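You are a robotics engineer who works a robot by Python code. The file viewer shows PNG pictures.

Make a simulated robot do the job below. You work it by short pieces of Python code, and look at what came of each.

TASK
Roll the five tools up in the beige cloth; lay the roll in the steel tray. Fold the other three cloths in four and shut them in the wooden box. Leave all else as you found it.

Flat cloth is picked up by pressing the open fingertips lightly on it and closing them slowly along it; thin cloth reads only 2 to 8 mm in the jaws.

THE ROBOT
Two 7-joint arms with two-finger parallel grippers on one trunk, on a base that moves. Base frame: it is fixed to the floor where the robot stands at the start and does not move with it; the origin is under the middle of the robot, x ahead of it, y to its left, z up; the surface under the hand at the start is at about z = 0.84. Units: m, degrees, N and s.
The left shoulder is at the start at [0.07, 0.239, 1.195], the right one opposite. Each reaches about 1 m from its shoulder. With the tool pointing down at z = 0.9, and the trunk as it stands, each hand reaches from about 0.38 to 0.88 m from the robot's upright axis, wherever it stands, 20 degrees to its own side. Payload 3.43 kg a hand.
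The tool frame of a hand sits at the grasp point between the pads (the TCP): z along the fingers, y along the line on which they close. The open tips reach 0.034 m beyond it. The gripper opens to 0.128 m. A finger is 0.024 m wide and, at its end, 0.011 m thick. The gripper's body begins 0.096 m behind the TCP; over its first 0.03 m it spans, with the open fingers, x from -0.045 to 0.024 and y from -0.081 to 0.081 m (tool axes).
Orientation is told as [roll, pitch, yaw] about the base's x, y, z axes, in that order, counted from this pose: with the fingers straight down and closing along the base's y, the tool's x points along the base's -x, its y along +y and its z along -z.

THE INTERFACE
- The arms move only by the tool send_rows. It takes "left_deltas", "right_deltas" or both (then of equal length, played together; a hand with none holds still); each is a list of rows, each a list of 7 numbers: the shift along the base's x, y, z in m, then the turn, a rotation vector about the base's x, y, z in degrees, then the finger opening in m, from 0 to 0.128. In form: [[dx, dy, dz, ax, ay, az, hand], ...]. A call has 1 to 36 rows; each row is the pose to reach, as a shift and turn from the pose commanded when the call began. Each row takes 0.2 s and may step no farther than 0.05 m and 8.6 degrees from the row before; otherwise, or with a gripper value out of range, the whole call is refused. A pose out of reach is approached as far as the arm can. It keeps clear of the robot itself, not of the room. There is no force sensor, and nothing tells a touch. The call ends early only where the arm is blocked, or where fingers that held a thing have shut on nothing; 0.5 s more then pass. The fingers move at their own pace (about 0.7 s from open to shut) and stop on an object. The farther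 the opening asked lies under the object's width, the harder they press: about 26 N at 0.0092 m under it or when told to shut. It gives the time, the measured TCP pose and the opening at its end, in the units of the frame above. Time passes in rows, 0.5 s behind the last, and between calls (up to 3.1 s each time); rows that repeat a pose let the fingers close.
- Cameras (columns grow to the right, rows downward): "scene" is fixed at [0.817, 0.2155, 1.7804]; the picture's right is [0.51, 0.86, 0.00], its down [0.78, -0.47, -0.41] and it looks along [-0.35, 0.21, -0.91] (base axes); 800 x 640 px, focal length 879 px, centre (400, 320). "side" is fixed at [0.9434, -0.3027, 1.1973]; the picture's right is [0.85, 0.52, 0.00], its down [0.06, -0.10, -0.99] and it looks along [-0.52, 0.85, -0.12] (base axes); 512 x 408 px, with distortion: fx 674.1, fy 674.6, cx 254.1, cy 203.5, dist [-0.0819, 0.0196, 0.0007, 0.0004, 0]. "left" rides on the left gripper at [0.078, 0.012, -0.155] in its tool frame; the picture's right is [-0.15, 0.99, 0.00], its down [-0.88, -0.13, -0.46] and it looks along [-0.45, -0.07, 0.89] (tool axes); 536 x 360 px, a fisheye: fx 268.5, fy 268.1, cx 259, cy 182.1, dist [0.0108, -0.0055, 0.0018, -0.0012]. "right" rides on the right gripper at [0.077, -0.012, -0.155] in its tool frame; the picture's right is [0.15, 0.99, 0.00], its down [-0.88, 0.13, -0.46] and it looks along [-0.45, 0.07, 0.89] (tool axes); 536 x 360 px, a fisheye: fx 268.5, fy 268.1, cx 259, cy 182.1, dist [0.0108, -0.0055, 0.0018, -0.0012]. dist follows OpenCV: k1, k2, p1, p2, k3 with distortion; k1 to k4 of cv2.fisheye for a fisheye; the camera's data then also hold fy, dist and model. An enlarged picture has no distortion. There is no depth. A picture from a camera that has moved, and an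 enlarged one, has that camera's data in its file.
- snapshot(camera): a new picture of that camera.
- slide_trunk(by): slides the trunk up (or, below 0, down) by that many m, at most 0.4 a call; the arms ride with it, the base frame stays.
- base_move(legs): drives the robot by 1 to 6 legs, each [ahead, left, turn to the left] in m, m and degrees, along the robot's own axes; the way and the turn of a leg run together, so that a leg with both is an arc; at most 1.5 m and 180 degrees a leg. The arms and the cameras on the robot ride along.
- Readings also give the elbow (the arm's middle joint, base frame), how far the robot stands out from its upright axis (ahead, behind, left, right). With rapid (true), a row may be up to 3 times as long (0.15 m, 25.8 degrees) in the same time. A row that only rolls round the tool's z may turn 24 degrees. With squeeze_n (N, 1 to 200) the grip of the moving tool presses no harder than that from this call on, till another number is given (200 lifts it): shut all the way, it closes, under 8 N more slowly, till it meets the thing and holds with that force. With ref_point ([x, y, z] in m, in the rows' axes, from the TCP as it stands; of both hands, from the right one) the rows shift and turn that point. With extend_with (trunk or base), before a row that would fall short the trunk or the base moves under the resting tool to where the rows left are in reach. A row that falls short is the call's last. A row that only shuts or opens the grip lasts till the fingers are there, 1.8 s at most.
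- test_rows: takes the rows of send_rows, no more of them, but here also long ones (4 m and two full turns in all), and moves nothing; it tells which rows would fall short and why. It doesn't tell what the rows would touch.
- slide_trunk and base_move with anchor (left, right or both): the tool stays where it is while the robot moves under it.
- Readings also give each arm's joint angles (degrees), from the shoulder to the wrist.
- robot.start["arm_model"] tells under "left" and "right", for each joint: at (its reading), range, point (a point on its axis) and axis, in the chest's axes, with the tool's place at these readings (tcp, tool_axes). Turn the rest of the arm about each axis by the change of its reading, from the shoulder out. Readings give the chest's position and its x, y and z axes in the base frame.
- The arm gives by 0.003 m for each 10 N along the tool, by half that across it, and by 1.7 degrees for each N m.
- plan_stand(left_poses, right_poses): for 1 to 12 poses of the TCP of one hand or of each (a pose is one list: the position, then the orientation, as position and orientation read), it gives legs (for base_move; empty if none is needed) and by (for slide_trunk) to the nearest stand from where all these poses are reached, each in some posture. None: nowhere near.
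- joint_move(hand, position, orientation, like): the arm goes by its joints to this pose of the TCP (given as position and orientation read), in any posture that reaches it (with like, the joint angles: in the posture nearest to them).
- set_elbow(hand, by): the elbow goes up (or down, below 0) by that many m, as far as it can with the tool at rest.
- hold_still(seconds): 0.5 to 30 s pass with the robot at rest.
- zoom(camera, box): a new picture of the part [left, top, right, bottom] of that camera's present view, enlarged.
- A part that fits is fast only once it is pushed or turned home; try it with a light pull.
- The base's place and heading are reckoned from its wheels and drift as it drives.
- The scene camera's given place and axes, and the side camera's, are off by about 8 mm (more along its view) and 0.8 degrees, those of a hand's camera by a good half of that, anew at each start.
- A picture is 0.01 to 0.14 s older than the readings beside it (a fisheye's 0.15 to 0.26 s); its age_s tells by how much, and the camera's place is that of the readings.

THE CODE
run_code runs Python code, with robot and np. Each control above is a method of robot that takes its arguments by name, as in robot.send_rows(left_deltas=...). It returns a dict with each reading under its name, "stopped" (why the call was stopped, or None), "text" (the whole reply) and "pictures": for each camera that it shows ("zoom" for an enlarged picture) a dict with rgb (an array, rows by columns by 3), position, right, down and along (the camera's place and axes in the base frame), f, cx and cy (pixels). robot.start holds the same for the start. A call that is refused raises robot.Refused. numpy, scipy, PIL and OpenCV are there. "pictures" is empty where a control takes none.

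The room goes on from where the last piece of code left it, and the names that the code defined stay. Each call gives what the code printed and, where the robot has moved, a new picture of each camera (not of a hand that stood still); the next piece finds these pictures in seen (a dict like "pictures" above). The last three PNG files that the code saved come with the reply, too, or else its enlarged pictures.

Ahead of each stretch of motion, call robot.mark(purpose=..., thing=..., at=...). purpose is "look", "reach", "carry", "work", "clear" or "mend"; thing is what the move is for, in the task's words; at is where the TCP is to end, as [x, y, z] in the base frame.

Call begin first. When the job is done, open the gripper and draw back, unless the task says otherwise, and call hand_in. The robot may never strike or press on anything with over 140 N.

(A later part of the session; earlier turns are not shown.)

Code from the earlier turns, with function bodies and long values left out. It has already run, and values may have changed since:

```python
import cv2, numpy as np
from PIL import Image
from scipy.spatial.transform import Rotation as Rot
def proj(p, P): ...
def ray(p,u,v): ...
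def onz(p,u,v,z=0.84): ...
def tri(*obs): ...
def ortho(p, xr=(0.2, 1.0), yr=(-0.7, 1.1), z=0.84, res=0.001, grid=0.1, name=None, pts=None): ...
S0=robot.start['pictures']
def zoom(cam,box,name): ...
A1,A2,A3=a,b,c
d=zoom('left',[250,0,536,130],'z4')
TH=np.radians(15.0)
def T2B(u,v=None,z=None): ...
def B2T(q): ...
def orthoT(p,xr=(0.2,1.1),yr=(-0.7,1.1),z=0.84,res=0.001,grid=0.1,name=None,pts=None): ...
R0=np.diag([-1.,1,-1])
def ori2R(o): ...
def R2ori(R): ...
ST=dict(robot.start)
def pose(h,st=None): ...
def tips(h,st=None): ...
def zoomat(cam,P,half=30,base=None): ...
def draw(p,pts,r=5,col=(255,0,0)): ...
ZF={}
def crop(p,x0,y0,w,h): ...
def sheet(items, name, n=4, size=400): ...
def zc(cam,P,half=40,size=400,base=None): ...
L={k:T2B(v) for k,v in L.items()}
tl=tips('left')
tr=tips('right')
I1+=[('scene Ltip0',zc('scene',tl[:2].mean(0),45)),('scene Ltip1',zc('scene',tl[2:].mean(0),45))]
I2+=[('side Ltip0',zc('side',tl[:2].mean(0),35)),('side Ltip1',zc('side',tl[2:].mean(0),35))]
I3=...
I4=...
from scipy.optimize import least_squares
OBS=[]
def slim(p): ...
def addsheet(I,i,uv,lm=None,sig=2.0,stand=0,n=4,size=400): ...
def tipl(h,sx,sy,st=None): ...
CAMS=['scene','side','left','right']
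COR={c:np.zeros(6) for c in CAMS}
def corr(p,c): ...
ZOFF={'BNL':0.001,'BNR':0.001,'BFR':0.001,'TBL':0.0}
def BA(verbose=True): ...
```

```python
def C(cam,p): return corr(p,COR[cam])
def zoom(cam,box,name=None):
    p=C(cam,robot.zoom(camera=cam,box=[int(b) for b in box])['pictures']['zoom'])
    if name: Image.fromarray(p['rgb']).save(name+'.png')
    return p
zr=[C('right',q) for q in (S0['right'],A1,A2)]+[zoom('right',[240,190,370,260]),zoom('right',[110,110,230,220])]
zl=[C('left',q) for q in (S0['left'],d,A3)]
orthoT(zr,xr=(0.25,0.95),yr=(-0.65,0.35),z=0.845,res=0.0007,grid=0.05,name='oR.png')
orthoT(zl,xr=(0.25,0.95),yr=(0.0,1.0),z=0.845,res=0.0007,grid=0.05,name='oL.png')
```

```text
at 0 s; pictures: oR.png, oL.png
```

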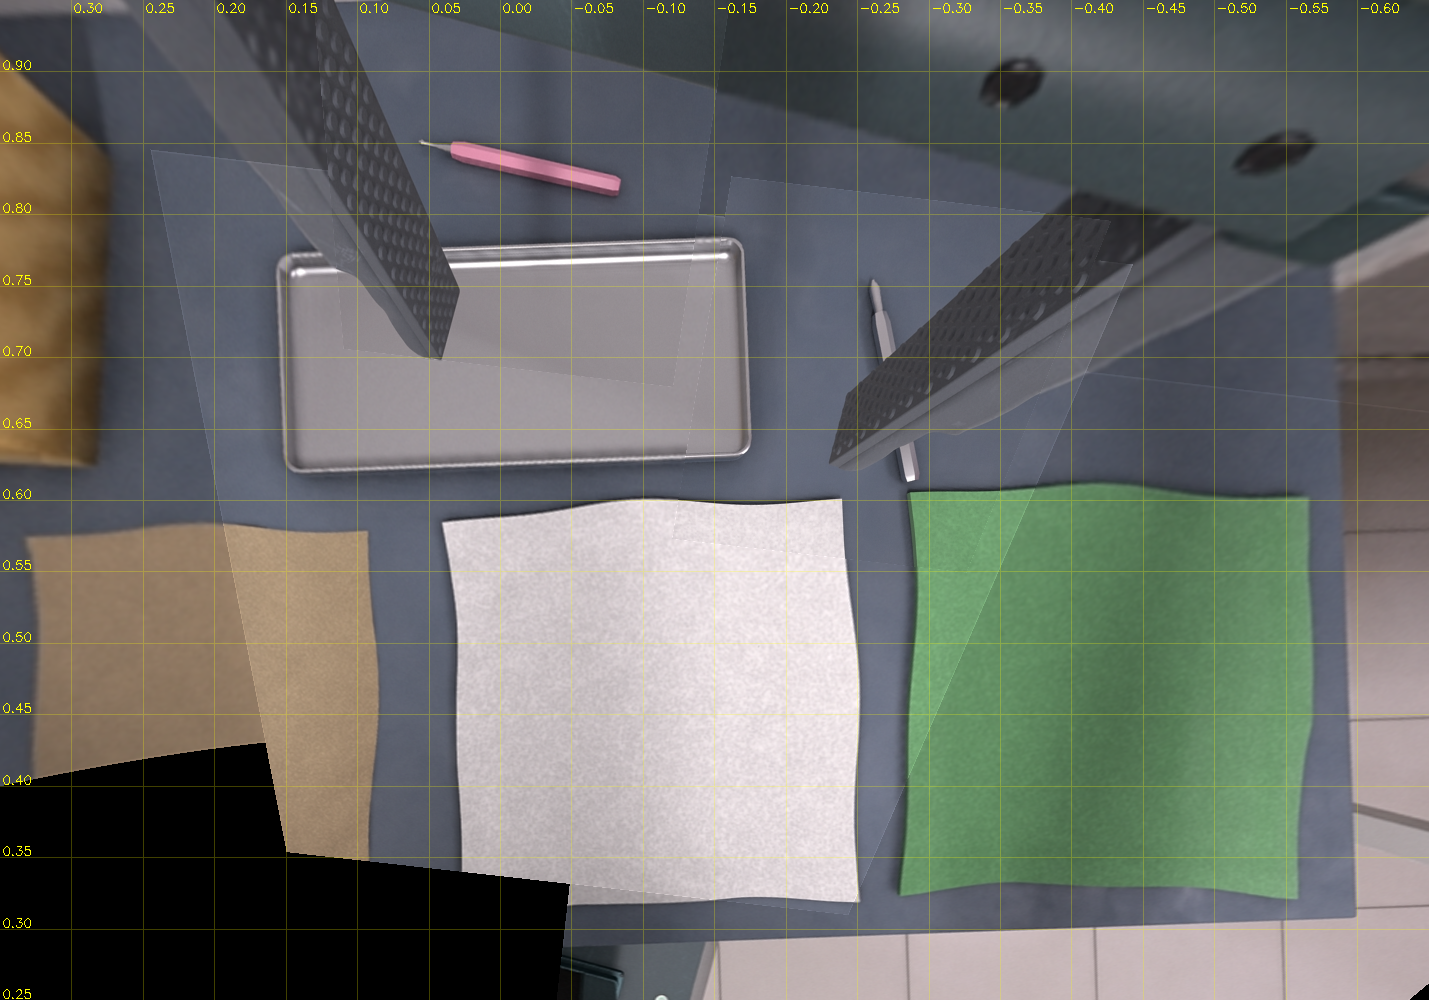

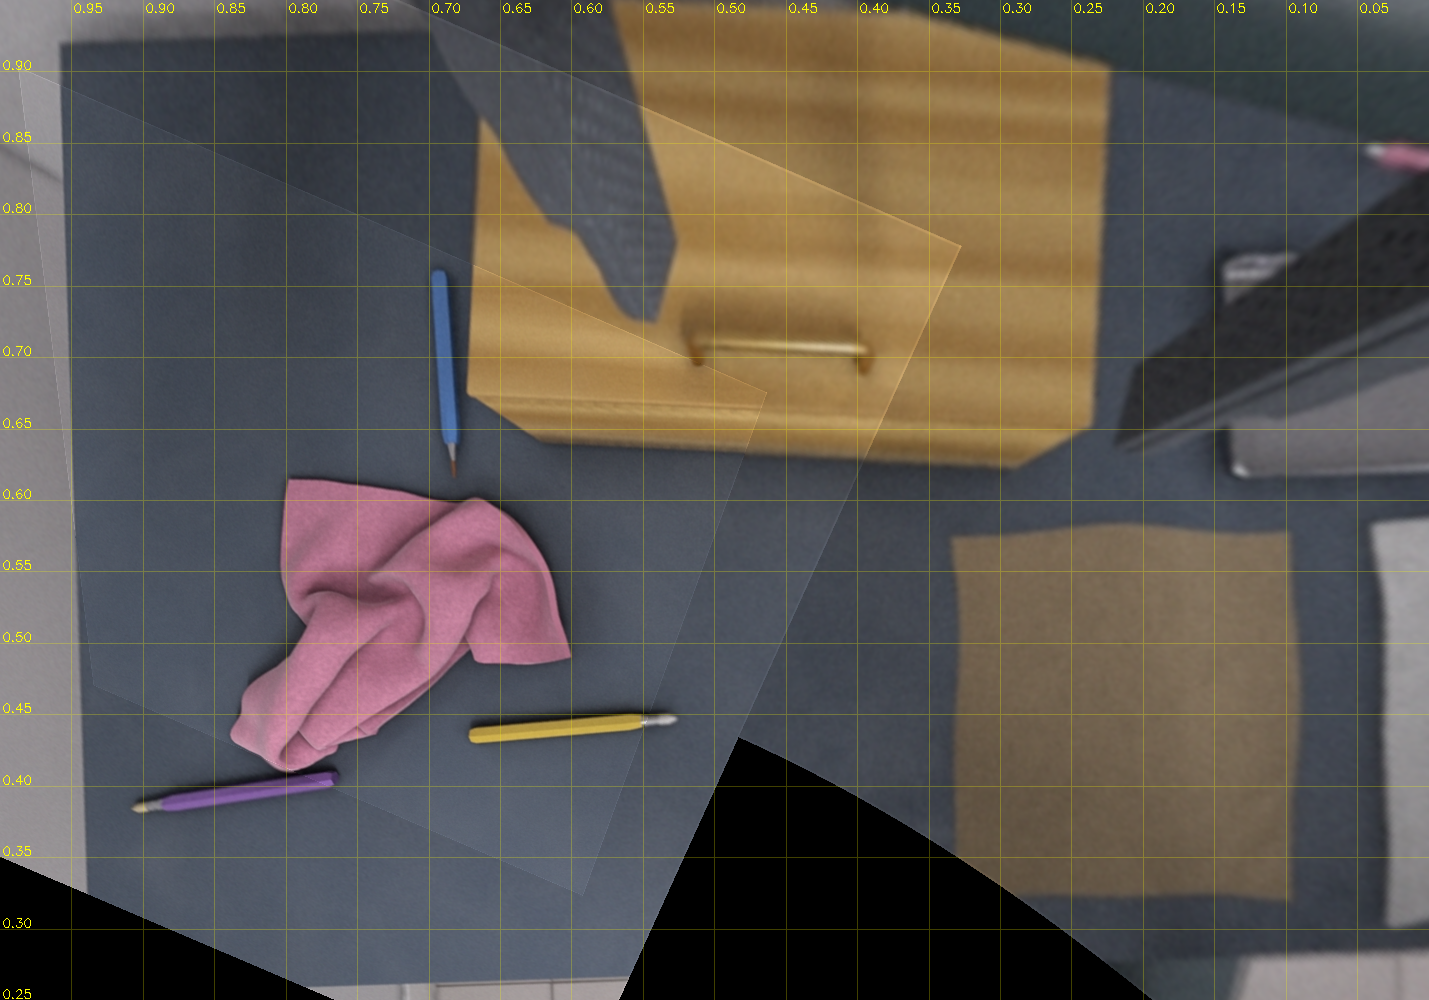

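```python
from scipy.spatial.transform import Slerp
ZT=0.8397; TIP=0.034
def RT(yaw=0,pitch=0,roll=0):
    # yaw about z (table axes), then leans about the table's own v (pitch) and u (roll) axes
    return Rot.from_euler('z',TH).as_matrix()@Rot.from_euler('x',roll,degrees=True).as_matrix()@Rot.from_euler('y',pitch,degrees=True).as_matrix()@Rot.from_euler('z',yaw,degrees=True).as_matrix()@R0
CMD={h:[np.array(ST[h+'_position'],float),ori2R([0,0.1,0]),0.128] for h in('left','right')}
OFF=np.zeros(3)  # told frame = world rotated by OFF[2] and shifted by OFF[:2]
def W2O(p):
    p=np.array(p,float); c,s=np.cos(OFF[2]),np.sin(OFF[2]); q=p.copy(); q[...,0]=c*p[...,0]-s*p[...,1]+OFF[0]; q[...,1]=s*p[...,0]+c*p[...,1]+OFF[1]; return q
def W(u,v,z,R=None,g=None,r=0.0,sp=1.0): return dict(p=T2B([u,v,z]),R=R,g=g,r=r,sp=sp)
def plan(h,wps,start=None,v=0.046,w=8.0,ease=2.0):
    p0,R0_,g0=start or CMD[h]; P=[np.array(p0)];Rs=[R0_];G=[g0];Rad=[0];SP=[1]
    for q in wps:
        P.append(np.array(q['p'],float)); Rs.append(q['R'] if q['R'] is not None else Rs[-1]); G.append(q['g'] if q['g'] is not None else G[-1]); Rad.append(q['r']); SP.append(q['sp'])
    n=len(P)-1; P=np.array(P); sl=Slerp(np.arange(n+1),Rot.from_matrix(Rs)); ln=np.linalg.norm(np.diff(P,axis=0),axis=1)
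    t=np.linspace(0,n,n*200+1); X=np.stack([np.interp(t,np.arange(n+1),P[:,i]) for i in range(3)],1)
    for k in range(1,n):
        if Rad[k]>0 and ln[k-1]>1e-6 and ln[k]>1e-6:
            a=min(0.5,Rad[k]/ln[k-1]); b=min(0.5,Rad[k]/ln[k]); m=(t>=k-a)&(t<=k+b)
            s=np.where(t[m]<k,0.5*(t[m]-(k-a))/a,0.5+0.5*(t[m]-k)/b)[:,None]
            A=P[k]+(P[k-1]-P[k])*a; B=P[k]+(P[k+1]-P[k])*b; X[m]=(1-s)**2*A+2*s*(1-s)*P[k]+s**2*B
    RR=sl(t); g=np.interp(t,np.arange(n+1),G); sp=np.array(SP)[np.clip(np.ceil(t[1:]-1e-9).astype(int),1,n)]
    c=np.maximum.reduce([np.linalg.norm(np.diff(X,axis=0),axis=1)/v,np.degrees((RR[1:]*RR[:-1].inv()).magnitude())/w,np.abs(np.diff(g))/0.03])/sp+1e-9
    s=np.r_[0,np.cumsum(c)]; S=s[-1]
    e=min(ease,S); N=max(1,int(np.ceil(S+e))); tt=np.linspace(0,1,1001); f=max(e/(S+e),1e-3)
    vel=np.minimum(1,np.minimum(tt/f,(1-tt)/f)); cum=np.r_[0,np.cumsum((vel[1:]+vel[:-1])/2)]; cum/=cum[-1]
    ts=np.clip(np.interp(np.interp(np.arange(1,N+1)/N,tt,cum)*S,s,t),0,n); ts[-1]=n
    Rm=sl(ts).as_matrix()
    return [(np.array([np.interp(x,t,X[:,i]) for i in range(3)]),Rm[j],float(np.interp(x,t,g))) for j,x in enumerate(ts)]
def rows(h,seq):
    p0,R,_=CMD[h]; Rz=Rot.from_euler('z',OFF[2]).as_matrix()
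    return [[*map(float,Rz@(p-p0)),*map(float,Rz@np.degrees(Rot.from_matrix(Rq@R.T).as_rotvec())),float(np.clip(g,0,0.128))] for p,Rq,g in seq]
def padseq(Ls,Rs,front=None):
    n=max(len(Ls or []),len(Rs or []))
    return [s+[s[-1]]*(n-len(s)) if s else None for s in (Ls,Rs)]
def test(Ls=None,Rs=None,full=False):
    Ls,Rs=padseq(Ls,Rs); n=len(Ls or Rs); idx=np.unique(np.round(np.linspace(0,n-1,min(n,36))).astype(int)); kw={}
    if Ls: kw['left_deltas']=rows('left',[Ls[i] for i in idx])
    if Rs: kw['right_deltas']=rows('right',[Rs[i] for i in idx])
    r=robot.test_rows(**kw); print(n,'rows:',r['text']); return r
TOOLS={'pink':((0.8198,-0.084),(0.8457,0.0343)),'silver':((0.614,-0.2877),(0.7316,-0.2653)),'yellow':((0.4348,0.671),(0.446,0.5506)),'blue':((0.761,0.6927),(0.640,0.6843)),'purple':((0.4054,0.7634),(0.3872,0.886))}
def toolc(k):
    a,b=map(np.array,TOOLS[k]); d=b-a; return (a+b)/2,np.degrees(np.arctan2(d[1],d[0]))
ZG=ZT+TIP+0.002
for k in TOOLS: print(k,toolc(k))
for k,h,yaws in [('yellow','left',(180,0)),('purple','left',(0,-180)),('blue','left',(180,)),('pink','left',(0,-180)),('silver','right',(0,))]:
    c,a=toolc(k)
    for dy in yaws:
        print('==',k,h,a+dy)
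        s=plan(h,[W(*c,ZG+0.15,RT(a+dy),0.04,r=0.05),W(*c,ZG)])
        test(*((s,None) if h=='left' else (None,s)))
```

```text
pink (array([ 0.8327, -0.0249]), np.float64(77.65080229659554))
silver (array([ 0.6728, -0.2765]), np.float64(10.784297867562612))
yellow (array([0.4404, 0.6108]), np.float64(-84.68545433005525))
blue (array([0.7005, 0.6885]), np.float64(-176.02881307865772))
purple (array([0.3963, 0.8247]), np.float64(98.443905402753))
== yellow left 95.31454566994475
19 rows: every row is in reach
== yellow left -84.68545433005525
14 rows: every row is in reach
== purple left 98.443905402753
20 rows: every row is in reach
== purple left -81.556094597247
16 rows: every row is in reach
== blue left 3.97118692134228
13 rows: left hand would fall short: row 12, 13 (row 12: joint 1, 5 at its end (1 is at the shoulder); short by 0.011 m and 0.0 degrees; another posture of the arm reaches the last pose; with extend_with the robot looks for a place from which the rows are in reach)
== pink left 77.65080229659554
17 rows: left hand would fall short: row 10, 11, 12, 13, 14, 15, 16, 17 (row 10: joint 1, 2 at its end (1 is at the shoulder); short by 0.018 m and 3.0 degrees; another posture of the arm reaches the last pose; with extend_with the robot looks for a place from which the rows are in reach)
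== pink left -102.34919770340446
17 rows: left hand would fall short: row 10, 11, 12, 13, 14, 15, 16, 17 (row 10: joint 1, 2 at its end (1 is at the shoulder); short by 0.017 m and 3.0 degrees; another posture of the arm reaches the last pose; with extend_with the robot looks for a place from which the rows are in reach)
== silver right 10.784297867562612
10 rows: every row is in reach
at 0 s; pictures: scene, side
```

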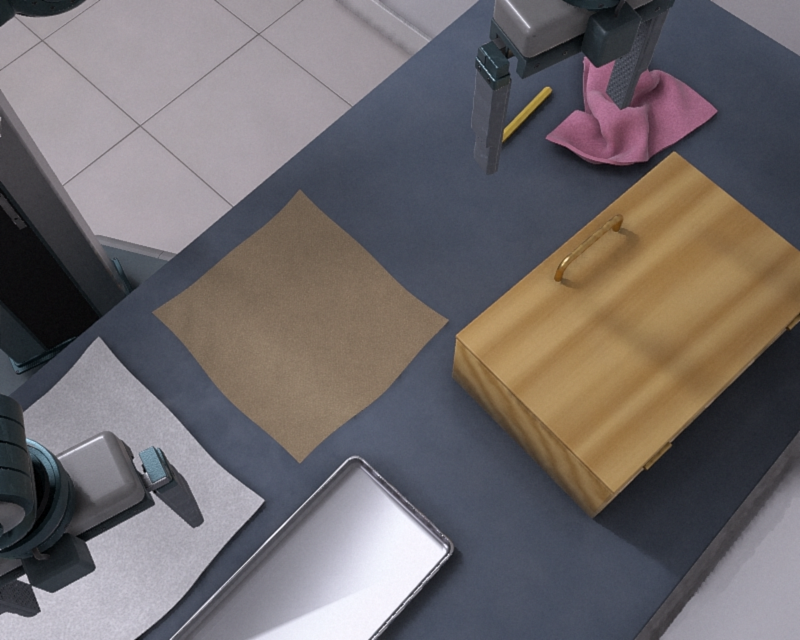

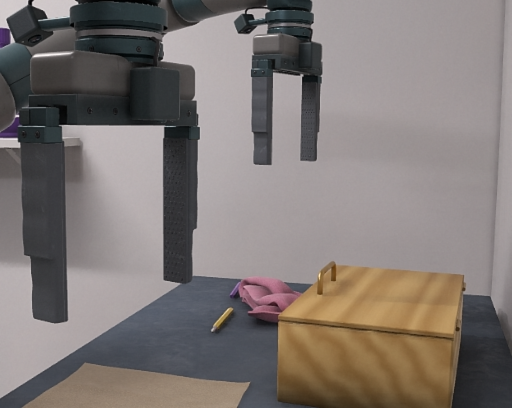

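```python
AM=robot.start['arm_model']
def fk(h,q,full=False):
    m=AM[h]; R=np.eye(3); t=np.zeros(3); pts=[];axs=[]
    for i in range(7):
        a=np.array(m['axis'][i]); a=a/np.linalg.norm(a); c=np.array(m['point'][i])
        pts.append(R@c+t); axs.append(R@a)
        Ri=Rot.from_rotvec(a*np.radians(q[i]-m['at'][i])).as_matrix()
        t=t+R@(c-Ri@c); R=R@Ri
    p=R@np.array(m['tcp'])+t; Rt=R@np.array(m['tool_axes']).T
    return (p,Rt,np.array(pts),np.array(axs)) if full else (p,Rt)
def chest(st=None):
    st=st or ST; return np.array(st['chest position']),np.array(st['chest axes']).T
def ik(h,p,R,q0,ch=None,it=60,wn=0.3):
    cp,cR=ch or chest(); p=cR.T@(np.array(p)-cp); R=cR.T@R; q=np.array(q0,float); lim=np.array(AM[h]['range']); mid=lim.mean(1); hr=(lim[:,1]-lim[:,0])/2
    for k in range(it):
        pp,RR,pts,ax=fk(h,q,True); e=np.r_[p-pp,0.3*Rot.from_matrix(R@RR.T).as_rotvec()]
        J=np.vstack([np.cross(ax,pp-pts).T,0.3*ax.T]); Ji=J.T@np.linalg.inv(J@J.T+1e-4*np.eye(6))
        x=(q-mid)/hr; dq=Ji@e+(np.eye(7)-Ji@J)@(-wn*x**5*(k<it-10)*0.3)
        dq*=min(1,0.3/np.abs(dq).max().clip(1e-9)); q=np.clip(q+np.degrees(dq),lim[:,0],lim[:,1])
        if wn==0 and np.linalg.norm(e)<1e-4: break
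    pp,RR,pts,ax=fk(h,q,True); err=np.linalg.norm(np.r_[p-pp,0.3*Rot.from_matrix(R@RR.T).as_rotvec()])
    return q,err,cR@pts[3]+cp
for h in ('left','right'):
    p,R=fk(h,ST[h+'_joint angles']); cp,cR=chest(); print(cR@p+cp,ST[h+'_position'])
rng=np.random.default_rng(0)
def iks(h,p,R,n=14,ch=None):
    lim=np.array(AM[h]['range']); out=[]
    for i in range(n):
        q,e,el=ik(h,p,R,lim[:,0]+(lim[:,1]-lim[:,0])*rng.uniform(0.1,0.9,7),ch)
        if e<0.002 and not any(np.abs(q-o[0]).max()<25 for o in out): out.append((q,el))
    return out
for k,dy in [('yellow',180),('yellow',0),('purple',0),('purple',180),('blue',180),('pink',0),('pink',180)]:
    c,a=toolc(k); print('==',k,round(a+dy))
    for q,el in iks('left',T2B([*c,ZG]),RT(a+dy)): print('  ',q.round(),el.round(2))
for h in ('left','right'):
  for yaw in (90,-90):
    print('== place',h,yaw)
    for q,el in iks(h,T2B([0.405,0.215,ZG]),RT(yaw)): print('  ',q.round(),el.round(2))
```

```text
[0.4661 0.5622 1.1831] [0.4701, 0.5647, 1.1798]
[0.5938 0.0704 1.1062] [0.598, 0.0724, 1.1033]
== yellow 95
   [ 155.   49.  126.  107.  -10.   19. -128.] [0.2  0.58 1.42]
   [ 124.   35.  120.  107. -113.  -38.  -12.] [0.36 0.51 1.37]
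   [ 23. 114. -66. 107. -75.  46. -77.] [0.02 0.64 1.34]
   [ -22.  129.  -54.  107.  -22.   20. -117.] [0.18 0.59 1.42]
   [  87.  111. -101.  107.  -93.   76.  -73.] [-0.06  0.65  1.2 ]
   [ -47.   60.   58.  107. -107.  102.  -78.] [-0.06  0.62  1.05]
   [166.  55. 126. 107. 138. -24.  80.] [0.14 0.6  1.41]
== yellow -85
   [ 142.   43.  125.  107. -147.  -22. -166.] [0.27 0.55 1.41]
   [ -46.   60.   57.  107.   72. -102.  -78.] [-0.06  0.62  1.05]
   [  95.  112. -106.  107.  -95.   80.  106.] [-0.06  0.65  1.17]
   [ 86.  22. 101. 107.  96.  82. -19.] [0.46 0.43 1.16]
   [ 97.  24. 107. 107. -90. -69. 160.] [0.45 0.44 1.23]
   [ -47.   60.   58.  107. -107.  102.  102.] [-0.06  0.62  1.05]
== purple 98
   [ -40.   62.   67.   68.   61. -102.   65.] [-0.03  0.63  1.05]
   [ 76.  51. 100.  68. -82. -88.  -6.] [0.31 0.59 1.13]
   [ 108.  112. -109.   68.   85.  -85.   71.] [-0.05  0.65  1.14]
   [ -50.  120.  -67.   68. -140.  -51.    8.] [0.22 0.63 1.3 ]
== purple 278
   [ 50. 109. -90.  68. -62.  61.  65.] [-0.01  0.66  1.26]
   [ 74.  50.  99.  68. 100.  89.  -6.] [0.31 0.59 1.12]
   [ 101.  111. -108.   68.   89.  -82. -109.] [-0.05  0.65  1.16]
   [-30. 116. -67.  68.  14.  45.  24.] [0.16 0.64 1.33]
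   [113.  57. 110.  68.  61.  60.  -1.] [0.27 0.61 1.26]
   [ -41.   63.   67.   68.   62. -102. -114.] [-0.03  0.63  1.06]
== blue 4
   [ 80.  38.  91.  37. -81. -87. -56.] [0.38 0.53 1.14]
   [ 80.  38.  93.  37.  97.  86. 124.] [0.38 0.53 1.14]
   [ 51.  60.  -9.  37.  42. -99. -22.] [0.26 0.61 1.08]
   [ 74.  70. -79.  37. -90.  83. 165.] [0.24 0.63 1.15]
   [ 57.  66. -36.  37.  64. -92. -17.] [0.24 0.62 1.11]
   [ 81.  70. -94.  37.  98. -80. -15.] [0.24 0.63 1.16]
== pink 78
   [  70.  -13.   33.   37.  -36. -100.   84.] [0.48 0.16 1.08]
   [  87.  -20.  101.   37.   82.   80. -104.] [0.48 0.13 1.16]
   [  73.  -16.   51.   37.  127.   96. -100.] [0.48 0.14 1.1 ]
   [ 84.  13. -90.  37.  87. -84. 117.] [0.49 0.3  1.15]
   [ 83.  13. -86.  37. -96.  85. -63.] [0.49 0.3  1.14]
== pink 258
   [ 74. -17.  51.  37. 127.  96.  80.] [0.48 0.14 1.1 ]
   [ 79.  12. -74.  37.  73. -90. -64.] [0.49 0.3  1.12]
   [  80.  -20.   77.   37.  -76.  -88. -104.] [0.48 0.13 1.13]
   [ 85.  13. -93.  37. -89.  83. 117.] [0.49 0.3  1.15]
   [  76.   11.  -62.   37. -118.   93.  115.] [0.49 0.29 1.11]
   [ 90. -19. 113.  37.  71.  76.  77.] [0.49 0.13 1.18]
   [  71.    7.  -39.   37.   39. -100.  -71.] [0.48 0.27 1.08]
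== place left 90
== place left -90
== place right 90
== place right -90
at 0 s; pictures: none, as the robot has not moved
```

```python
def standch(u,v,hd=0,dz=0):
    Rz=Rot.from_euler('z',TH+np.radians(hd)).as_matrix(); return (T2B([u,v,1.1944+dz])+Rz@np.array([0.008,0.004,0]),Rz)
chB=standch(-0.09,0.25)
qL=np.array([90,20,-90,80,87,-84,0.]); qR=np.array(ST['right_joint angles'])
def show(h,lab,pT,R,q0,ch):
    best=None
    for j7 in (-120,0,120):
        q=np.array(q0,float); q[6]=j7; q,e,el=ik(h,T2B(pT),R,q,ch,wn=0.05)
        if best is None or e<best[1]-1e-3: best=(q,e,el)
    print(h,lab,best[0].round(),round(best[1],3),B2T(best[2]).round(2))
for yaw in (90,-90):
    show('left',f'place {yaw}',[0.405,0.215,ZG],RT(yaw),qL,chB)
    show('right',f'place {yaw}',[0.405,0.215,ZG],RT(yaw),qR,chB)
    show('left',f'pinch {yaw}',[0.325,0.295,ZG],RT(yaw),qL,chB)
    show('right',f'pinch {yaw}',[0.325,0.135,ZG],RT(yaw),qR,chB)
    show('right',f'tray {yaw}',[0.70,-0.01,ZG],RT(yaw),qR,chB)
for k,dy in [('yellow',180),('yellow',0),('purple',0),('purple',-180),('blue',180)]:
    c,a=toolc(k); show('left',f'{k} {a+dy:.0f}',[*c,ZG],RT(a+dy),qL,chB)
c,a=toolc('silver'); show('right','silver',[*c,ZG],RT(a),qR,chest())
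c,a=toolc('pink'); show('left','pink',[*c,ZG],RT(a),qL,chest()); show('left','pink-180',[*c,ZG],RT(a-180),qL,chest())
z=zoom('right',[0,120,110,330],'z1'); z=zoom('scene',[0,0,260,400],'z2'); z=zoom('side',[0,0,160,200],'z3')
```

```text
left place 90 [  89.   12. -102.  107.   85.  -78. -172.] 0.008 [0.41 0.55 1.18]
right place 90 [  93.   21. -108.  115.  -94.   74. -172.] 0.02 [ 0.4  -0.11  1.21]
left pinch 90 [  87.   22. -102.  128.   80.  -82. -163.] 0.0 [0.39 0.62 1.17]
right pinch 90 [  86.   33. -102.  133. -102.   82. -169.] 0.0 [ 0.36 -0.2   1.16]
right tray 90 [  87.   23. -101.   50.  -84.   79.  117.] 0.0 [ 0.39 -0.13  1.17]
left place -90 [ 82.  13. -94. 107.  81. -87.   5.] 0.0 [0.4  0.55 1.14]
right place -90 [  91.   21. -105.  115.  -95.   77.    4.] 0.0 [ 0.39 -0.11  1.19]
left pinch -90 [ 81.  23. -96. 128.  78. -88.  16.] 0.0 [0.39 0.63 1.13]
right pinch -90 [  90.   33. -106.  133. -101.   79.   12.] 0.0 [ 0.36 -0.19  1.18]
right tray -90 [ 86.  24. -98.  50. -86.  81. -63.] 0.0 [ 0.39 -0.13  1.16]
left yellow 95 [ 79.  62. -89. 114.  82. -84. 147.] 0.0 [0.21 0.85 1.15]
left yellow -85 [ 81.  62. -92. 114.  82. -82. -33.] 0.0 [0.21 0.85 1.16]
left purple 98 [ 78.  82. -90. 102.  86. -79. 119.] 0.0 [0.08 0.91 1.18]
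left purple -82 [ 80.  82. -92. 102.  86. -79. -61.] 0.0 [0.08 0.91 1.18]
left blue 4 [ 83.  31. -89.  36.  89. -84.   9.] 0.0 [0.36 0.68 1.15]
right silver [  86.   17.  -96.   68.  -91.   82. -154.] 0.0 [ 0.39 -0.45  1.16]
left pink [ 83.  13. -88.  37.  85. -85. 117.] 0.0 [0.55 0.16 1.14]
left pink-180 [ 83.  13. -89.  37.  87. -84. -63.] 0.0 [0.55 0.16 1.15]
at 0 s; pictures: z1.png, z2.png, z3.png
```

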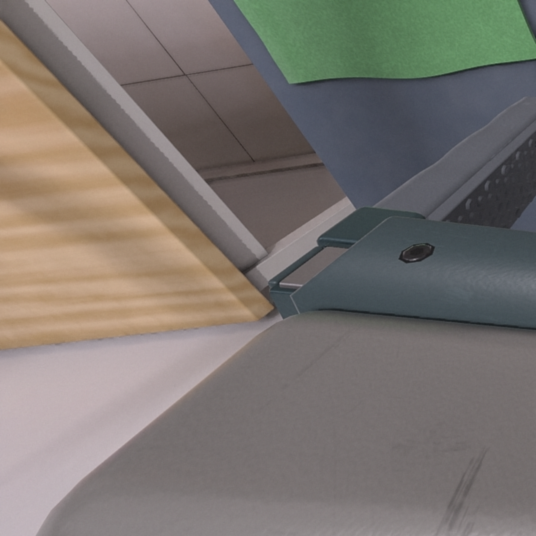

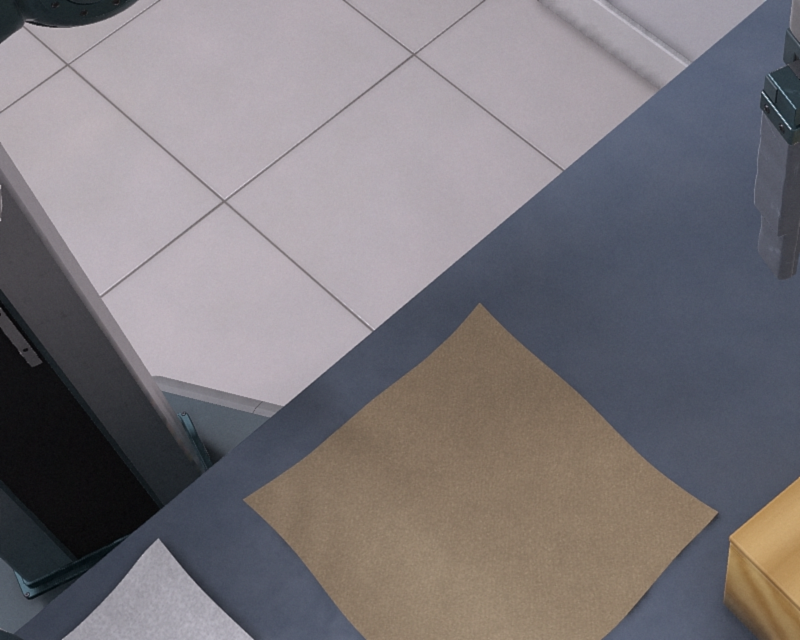

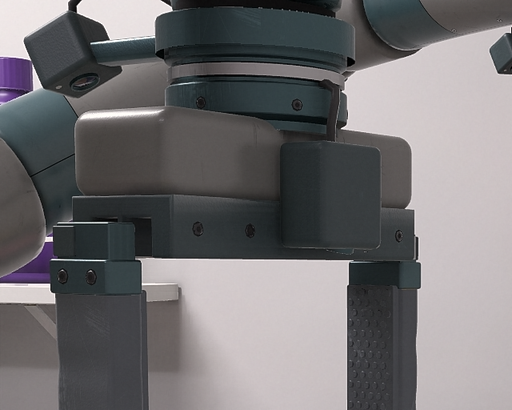

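```python
sc=C('scene',S0['scene']); sd=C('side',S0['side'])
z=zoom('scene',[300,0,480,120],'z1'); 
z2=zoom('side',[0,60,130,220],'z2')
def onv(p,u,v,V):
    o,d=ray(p,u,v); o=B2T(o); d=B2T(d); return o+d*(V-o[1])/d[1]
for px in [(345,8),(410,52),(380,0),(430,38)]: print(px,B2T(onz(sc,*px,0.0)),B2T(onz(sc,*px,0.08)))
for V in (0.9,1.0,1.1,1.15): print(V,onv(sd,80,141,V),onv(sd,0,141,V),onv(sd,10,30,V))
print('wall corner', [onv(sd,493,250,V) for V in (1.05,1.1,1.15)])
print('side table',[B2T(onz(C('right',A1),u,v,zz)) for (u,v) in [(0,303),(135,348),(0,335),(180,535)] for zz in (0.0,0.7)])
```

```text
(345, 8) [-0.5001  1.0952  0.    ] [-0.4397  1.046   0.08  ]
(410, 52) [-0.2714  1.1118  0.    ] [-0.2211  1.0619  0.08  ]
(380, 0) [-0.4542  1.1804 -0.    ] [-0.3958  1.1274  0.08  ]
(430, 38) [-0.2675  1.1815  0.    ] [-0.2174  1.1285  0.08  ]
0.9 [-0.0248  0.9     1.1562] [-0.2543  0.9     1.153 ] [-0.2181  0.9     1.4257]
1.0 [-0.0845  1.      1.1532] [-0.3301  1.      1.1497] [-0.2914  1.      1.4415]
1.1 [-0.1443  1.1     1.1501] [-0.4058  1.1     1.1465] [-0.3647  1.1     1.4573]
1.15 [-0.1741  1.15    1.1486] [-0.4437  1.15    1.1448] [-0.4013  1.15    1.4652]
wall corner [array([0.9325, 1.05  , 0.9263]), array([0.9358, 1.1   , 0.9176]), array([0.939, 1.15 , 0.909])]
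side table [array([-0.0731, -2.0585,  0.    ]), array([ 0.2566, -0.9541,  0.7   ]), array([ 0.1126, -1.6634,  0.    ]), array([ 0.339 , -0.7786,  0.7   ]), array([ 0.0135, -2.1624,  0.    ]), array([ 0.295 , -1.0002,  0.7   ]), array([ 0.9207, -2.1174,  0.    ]), array([ 0.6979, -0.9802,  0.7   ])]
at 0 s; pictures: z1.png, z2.png
```

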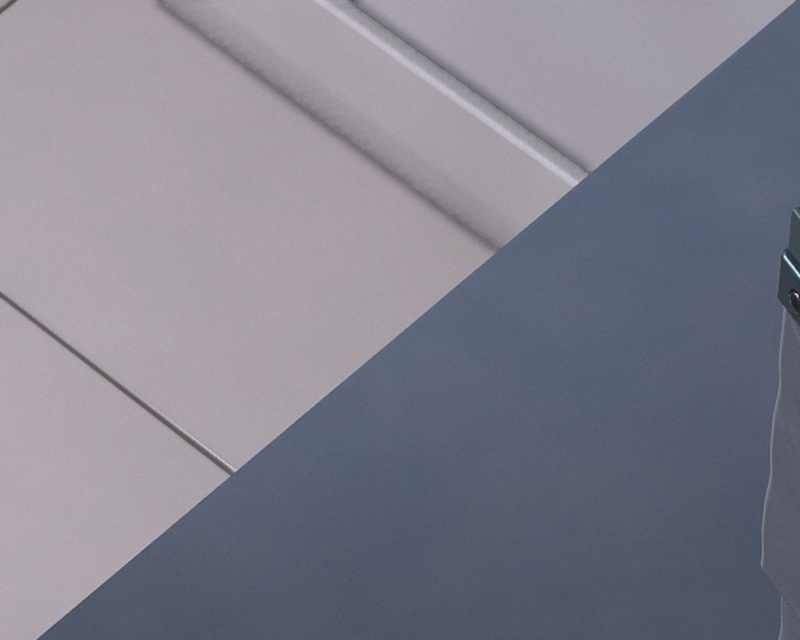

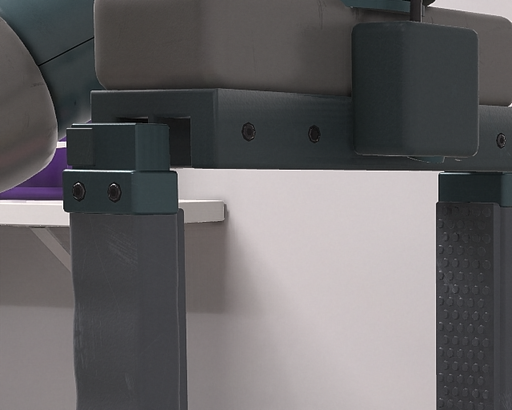

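```python
def O2W(p):
    p=np.array(p,float); c,s=np.cos(OFF[2]),np.sin(OFF[2]); q=p.copy(); x=p[...,0]-OFF[0]; y=p[...,1]-OFF[1]; q[...,0]=c*x+s*y; q[...,1]=-s*x+c*y; return q
def wpose(h,st=None):
    p,R=pose(h,st); return O2W(p),Rot.from_euler('z',-OFF[2]).as_matrix()@R
def C(cam,p):
    q=corr(p,COR[cam])
    if cam in('left','right'):
        Rz=Rot.from_euler('z',-OFF[2]).as_matrix(); q['position']=O2W(q['position'])
        for k in('right','down','along'): q[k]=Rz@q[k]
    return q
PIC={c:S0[c] for c in CAMS}
def upd(r):
    global ST
    ST={**ST,**{k:v for k,v in r.items() if k!='pictures'}}
    for c,p in (r.get('pictures') or {}).items():
        if c in CAMS: PIC[c]=p
def status(hs=('left','right')):
    for h in hs:
        p,R=wpose(h); e=(B2T(p)-B2T(CMD[h][0]))*1000; er=np.degrees(Rot.from_matrix(R@CMD[h][1].T).as_rotvec())
        print(h,'T',B2T(p),'err mm',e.round(1),'deg',B2T(er).round(1),'open',ST[h+'_opening'],'q',np.round(ST[h+'_joint angles']).astype(int),'elbow',B2T(O2W(ST[h+'_elbow'])).round(2))
def sync(hs=('left','right')):
    for h in hs: CMD[h][0],CMD[h][1]=wpose(h)
def go(Ls=None,Rs=None,quiet=False,**kw):
    Ls,Rs=padseq(Ls,Rs); n=len(Ls or Rs); k=int(np.ceil(n/36)); m=int(np.ceil(n/k)); hs=[h for h,s in(('left',Ls),('right',Rs)) if s]
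    for i in range(0,n,m):
        a={}
        if Ls: a['left_deltas']=rows('left',Ls[i:i+m])
        if Rs: a['right_deltas']=rows('right',Rs[i:i+m])
        r=robot.send_rows(**a,**kw); upd(r)
        if Ls: CMD['left']=list(Ls[i:i+m][-1])
        if Rs: CMD['right']=list(Rs[i:i+m][-1])
        if r['stopped'] or 'short' in r['text']:
            print('!!',r['stopped'],r['text']); status(hs); raise RuntimeError('stopped')
    if not quiet: print('t',ST['t'],'rows',n); status(hs)
    return r
def hold(h,g,n=1,start=None):
    p,R,g0=start or CMD[h]; return [(p,R,g0+(g-g0)*(i+1)/n) for i in range(n)]
def mark(purpose,thing,pT): robot.mark(purpose=purpose,thing=thing,at=[float(x) for x in W2O(T2B(pT))])
def zoomP(cam,PT,half=40,name=None):
    base=C(cam,robot.snapshot(camera=cam)['pictures'][cam]) if cam in('left','right') else C(cam,S0[cam])
    u,v=proj(base,T2B(PT)); h,w=base['rgb'].shape[:2]
    u=min(max(u,half),w-half); v=min(max(v,min(half,h/2)),h-min(half,h/2))
    return zoom(cam,[u-half,max(0,v-half),u+half,min(h,v+half)],name)
c,a=toolc('silver')
s=plan('right',[W(*c,ZG+0.07,RT(a),0.036,r=0.05),W(*c,ZG,sp=0.6)])
mark('reach','silver tool',[*c,ZG]); r=go(None,s); print(r['text'])
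```

```text
t 3.6 rows 11
right T [ 0.671  -0.2776  0.8764] err mm [-1.8 -1.1  0.7] deg [-0.2 -0.1 -0.1] open 0.0378 q [  85   18  -94   70  -93   83 -153] elbow [ 0.38 -0.46  1.16]
t: 3.6
left_position: [0.47, 0.5644, 1.18]
left_orientation: [-0.1, 0.2, 0.0]
left_opening: 0.128
left_joint angles: [-8.9, 117.3, 16.2, 97.5, 117.5, -92.0, 14.1]
left_elbow: [0.132, 0.616, 1.392]
right_position: [0.72, -0.0945, 0.8764]
right_orientation: [-0.2, -0.1, 25.7]
right_opening: 0.0378
right_joint angles: [85.2, 18.0, -94.3, 70.2, -92.7, 82.8, -153.2]
right_elbow: [0.486, -0.341, 1.157]
right joints allow a turn about the tool's z of: [320.0, -10.0]
trunk travel left (down, up): [-0.675, 0.265]
robot x, y, heading: [-0.0006, -0.0012, 0.0]
stands out: [0.77, 0.3, 0.7, 0.42]
chest position: [0.0046, 0.0019, 1.1944]
chest axes: [[1.0, 0.0, -0.0038], [0.0, 1.0, -0.0016], [0.0038, 0.0016, 1.0]]
at 4 s; pictures: scene, right, side
```

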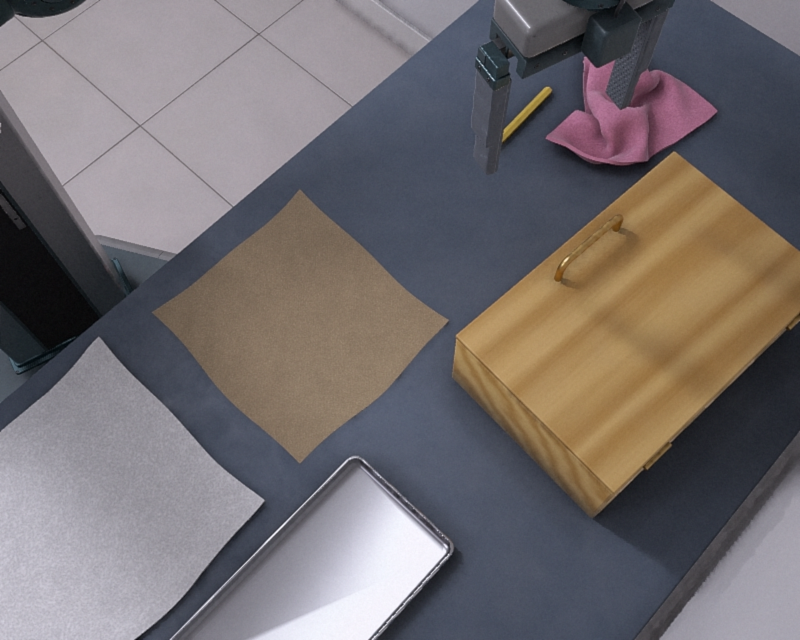

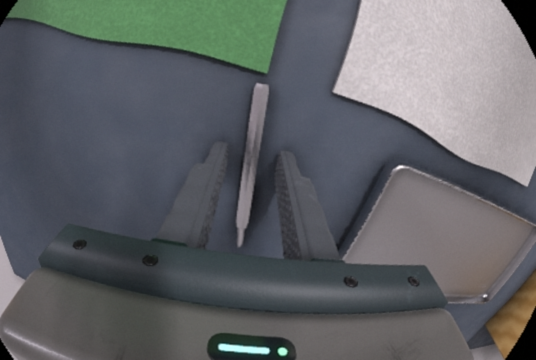

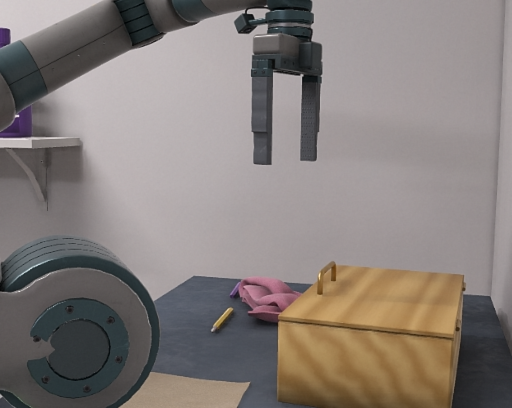

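```python
r=robot.snapshot(camera='right'); print(r['text']); cur=r['pictures']['right']
I5=[('right '+k,zc('right',L[k],half=30,base=cur)) for k in ('GFL','WFR')]
I5+=[('right tool',zc('right',T2B([0.6728,-0.2765,0.845]),half=40,base=cur))]
for l,p in I5[:2]: print(proj(C('right',p),L[l.split()[1]]))
sheet(I5,'s1.png',n=3)
orthoT(zoom('right',[160,50,350,260]),xr=(0.58,0.78),yr=(-0.37,-0.18),z=0.845,res=0.0003,grid=0.02,name='o.png',pts=[np.array(x) for x in TOOLS['silver']])
```

```text
taken
[152.2396 205.3526]
[150.9769 205.3843]
at 4 s; pictures: s1.png, o.png
```

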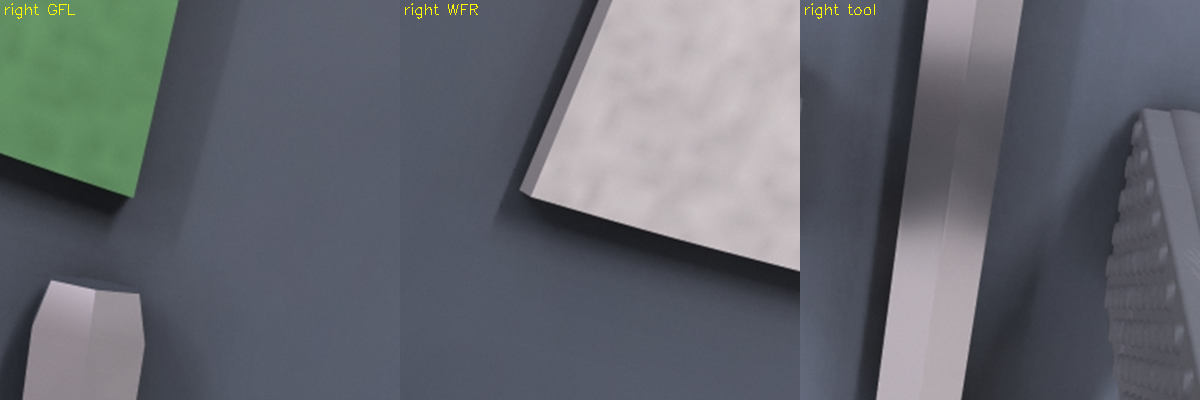

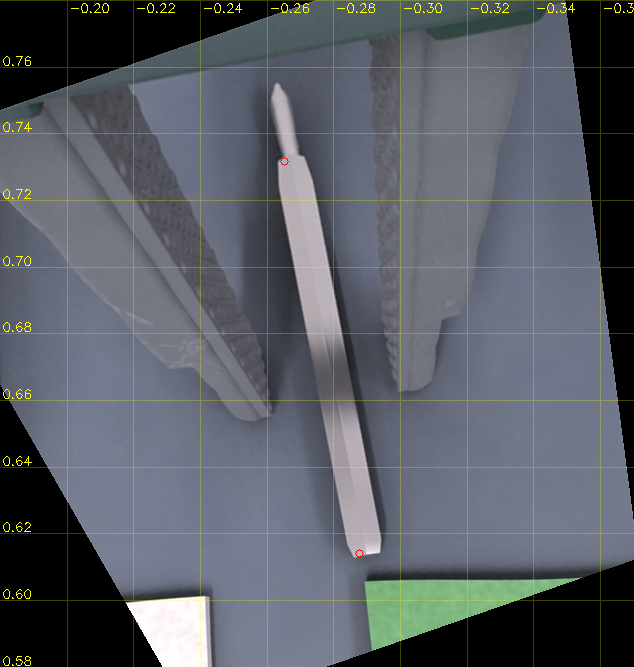

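```python
addsheet(I5,0,(134,198),n=3); addsheet(I5,1,(532,197),n=3)
import io,contextlib
with contextlib.redirect_stdout(io.StringIO()): BA(False)
print({c:(np.degrees(COR[c][:3]).round(2),(COR[c][3:]*1000).round(1)) for c in CAMS})
c,a=toolc('silver')
mark('reach','silver tool',[*c,ZG]); go(None,hold('right',0.0))
assert 0.006<ST['right_opening']<0.014
tgt=B2T([0.53,-0.16,0.99])
s=plan('right',[W(*c,ZG+0.05,r=0.04,sp=0.7),W(*tgt,RT(-105))])
mark('carry','silver tool',tgt); go(None,s)
```

```text
{'scene': (array([ 0.53, -1.07, -0.86]), array([ 4.2, -1.1, -2.1])), 'side': (array([ 0.06, -0.01, -0.71]), array([-1.4, -3.7,  6.7])), 'left': (array([-0.42,  0.21,  0.09]), array([ 1.1,  1.6, -1.9])), 'right': (array([ 0.4 ,  0.01, -0.07]), array([ 4.3,  1.5, -1.4]))}
t 4.2 rows 1
right T [ 0.6709 -0.2771  0.8763] err mm [-1.9 -0.6  0.6] deg [-0.2 -0.  -0.1] open 0.0106 q [  85   18  -94   70  -93   83 -153] elbow [ 0.38 -0.45  1.16]
t 8.6 rows 19
right T [ 0.4694 -0.293   0.9911] err mm [-1.2 -1.2  1.1] deg [0.1 0.2 0.1] open 0.0106 q [ 96  39 -92 117 -85  89 -13] elbow [ 0.28 -0.58  1.23]
at 9 s; pictures: scene, right, side
```

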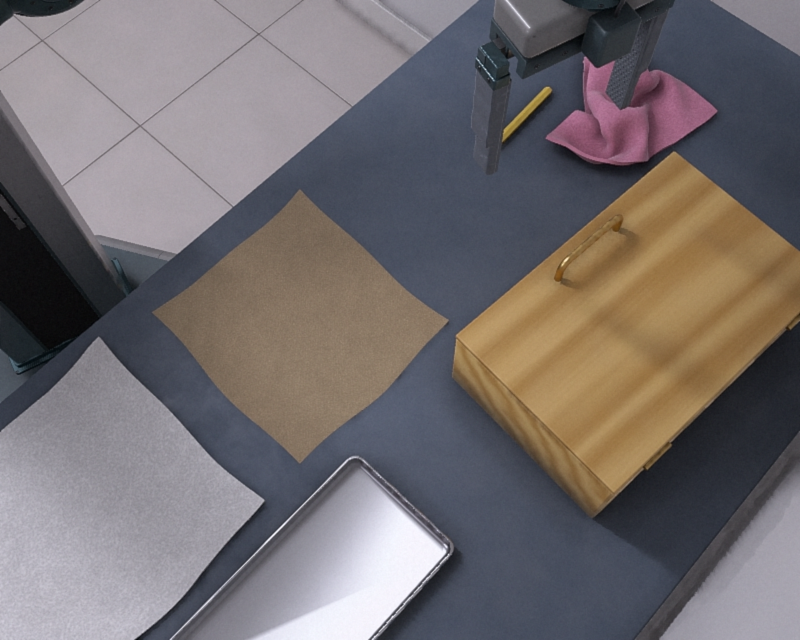

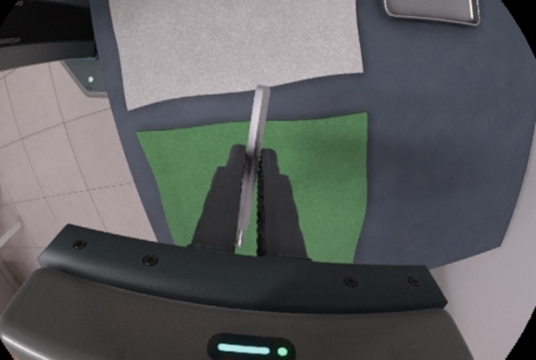

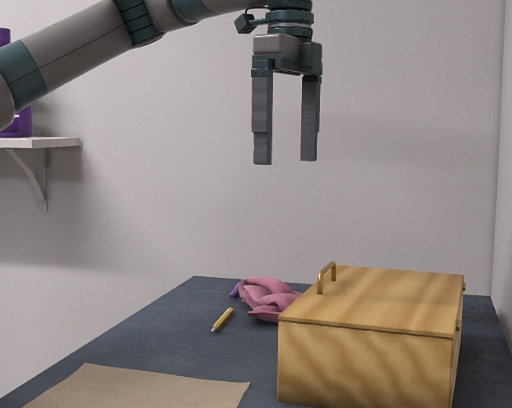

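```python
CMD['right'][0]=CMD['right'][0]+T2B([-0.0015,-0.001,0.0008])
cur=robot.snapshot(camera='right')['pictures']['right']
L['GNL']=T2B([0.325,-0.28,0.845]); L['WNR']=T2B([0.319,-0.251,0.845])
I6=[('right '+k,zc('right',L[k],half=30,base=cur)) for k in ('GFL','WFR','GNL','WNR')]
for l,p in I6: print(proj(C('right',p),L[l.split()[1]]))
sheet(I6,'s1.png',n=4)
c,a=toolc('pink')
pT=[0.815,-0.015,1.06]
q1,e,el=ik('left',T2B(pT),RT(a-180),[90,13,-88,45,87,-84,-63],wn=0); print(q1.round(),e,el)
q0=np.array(ST['left_joint angles']); cp,cR=chest()
for t in np.linspace(0,1,11):
    p,R,pts,_=fk('left',q0+(q1-q0)*t,True); print(round(t,1),'tcp',B2T(cR@p+cp).round(2),'z',B2T(cR@R[:,2]).round(2),'elbow',B2T(cR@pts[3]+cp).round(2),'wrist',B2T(cR@pts[5]+cp).round(2))
```

```text
[169.3279 208.7009]
[168.7782 210.9471]
[180.4944 205.5871]
[182.4072 206.459 ]
[ 97.  17. -87.  47.  92. -98. -58.] 1.2493157779464753e-07 [0.4855 0.3331 1.248 ]
0.0 tcp [0.6  0.42 1.18] z [ 0. -0. -1.] elbow [0.29 0.56 1.39] wrist [0.6  0.42 1.42]
0.1 tcp [0.59 0.49 1.14] z [ 0.02 -0.14 -0.99] elbow [0.26 0.6  1.33] wrist [0.59 0.52 1.37]
0.2 tcp [0.6  0.52 1.08] z [ 0.03 -0.28 -0.96] elbow [0.26 0.62 1.25] wrist [0.59 0.58 1.3 ]
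0.3 tcp [0.61 0.51 1.01] z [ 0.   -0.4  -0.92] elbow [0.28 0.61 1.18] wrist [0.61 0.6  1.22]
0.4 tcp [0.64 0.46 0.94] z [-0.05 -0.49 -0.87] elbow [0.32 0.59 1.12] wrist [0.65 0.58 1.15]
0.5 tcp [0.68 0.39 0.9 ] z [-0.12 -0.53 -0.84] elbow [0.37 0.55 1.08] wrist [0.71 0.51 1.1 ]
0.6 tcp [0.72 0.3  0.89] z [-0.19 -0.52 -0.83] elbow [0.43 0.49 1.07] wrist [0.76 0.42 1.08]
0.7 tcp [0.75 0.21 0.9 ] z [-0.24 -0.45 -0.86] elbow [0.49 0.42 1.08] wrist [0.81 0.31 1.1 ]
0.8 tcp [0.78 0.12 0.93] z [-0.24 -0.34 -0.91] elbow [0.53 0.35 1.12] wrist [0.83 0.2  1.14]
0.9 tcp [0.8  0.05 0.98] z [-0.16 -0.18 -0.97] elbow [0.55 0.27 1.18] wrist [0.84 0.09 1.21]
1.0 tcp [ 0.82 -0.01  1.06] z [-0. -0. -1.] elbow [0.56 0.2  1.25] wrist [ 0.82 -0.02  1.3 ]
at 9 s; pictures: s1.png
```

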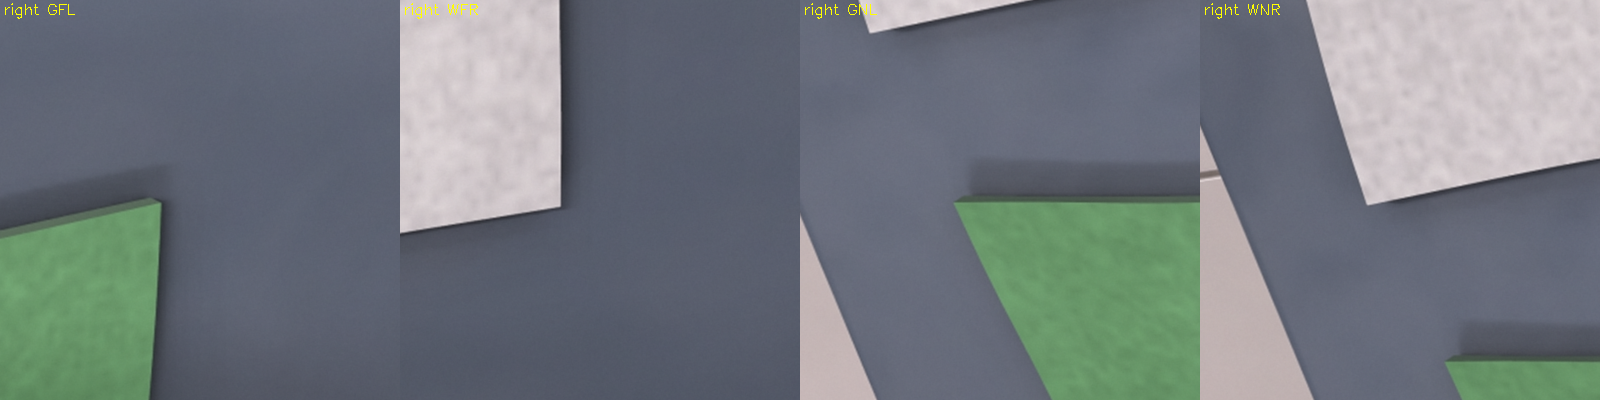

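```python
addsheet(I6,0,(162,203)); addsheet(I6,1,(561,207)); addsheet(I6,2,(954,202)); addsheet(I6,3,(1367,205))
OBS.append(('right',slim(A1),np.array([338.5,246.5]),'GNL',1.0,0)); OBS.append(('right',slim(A1),np.array([360.,236.5]),'WNR',1.0,0))
def qBA():
    with contextlib.redirect_stdout(io.StringIO()) as f: BA(True)
    o=f.getvalue().split('\n'); print('\n'.join(o[:5]+o[-2:]))
qBA()
c,a=toolc('pink'); pT=[0.795,0.0,1.13]
q1,e,el=ik('left',T2B(pT),RT(a-180),[95,17,-85,47,90,-98,-58],wn=0); print(q1.round(),e,el)
mark('reach','pink tool',pT)
try:
    r=robot.joint_move(hand='left',position=[float(x) for x in T2B(pT)],orientation=[float(x) for x in R2ori(RT(a-180))],like=[float(x) for x in q1]); upd(r); print(r['text'])
    CMD['left'][0]=T2B(pT); CMD['left'][1]=RT(a-180); status()
except robot.Refused as e: print('refused',e)
```

```text
scene [ 0.62 -0.99 -0.85] [ 3.2  0.  -1.7]
side [ 0.09  0.02 -0.72] [-1.8 -3.4  7.4]
left [-0.4   0.27  0.13] [ 0.8  1.8 -2.1]
right [ 0.48 -0.    0.01] [ 4.8  1.6 -1.4]
rms 0.4618250407200493 hw 0.011582484927775426 zt 0.8394376179987043 +- 0.0010926957394160467
[('right', 'XFR', array([3. , 0.1])), ('scene', 'tip', array([-1.1,  0.7])), ('right', 'GNL', array([-0.7, -1.3]))]

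[ 101.   20.  -84.   51.   92. -105.  -55.] 4.046946323009607e-08 [0.4753 0.352  1.2804]
t: 16.0
left_position: [0.7678, 0.2053, 1.13]
left_orientation: [-0.1, 0.1, -87.3]
left_opening: 0.128
left_joint angles: [101.7, 20.5, -83.5, 53.3, 92.4, -104.8, -53.6]
left_elbow: [0.473, 0.359, 1.281]
right_position: [0.5291, -0.1626, 0.9912]
right_orientation: [0.2, -0.1, -89.9]
right_opening: 0.0106
right_joint angles: [96.8, 39.1, -93.0, 117.3, -85.1, 88.8, -12.1]
right_elbow: [0.421, -0.484, 1.234]
trunk travel left (down, up): [-0.675, 0.265]
robot x, y, heading: [-0.0006, -0.0012, 0.0]
stands out: [0.85, 0.3, 0.44, 0.55]
chest position: [0.0057, -0.0002, 1.1939]
chest axes: [[1.0, 0.0, -0.0048], [0.0, 1.0, 0.0002], [0.0048, -0.0002, 1.0]]
left T [ 0.7948 -0.0004  1.13  ] err mm [-0.2 -0.4  0. ] deg [0.1 0.1 0. ] open 0.128 q [ 102   20  -84   53   92 -105  -54] elbow [0.55 0.22 1.28]
right T [ 0.469  -0.294   0.9912] err mm [-0.  -1.3  0.4] deg [-0.1 -0.2  0.1] open 0.0106 q [ 97  39 -93 117 -85  89 -12] elbow [ 0.28 -0.58  1.23]
at 16 s; pictures: scene, left, side
```

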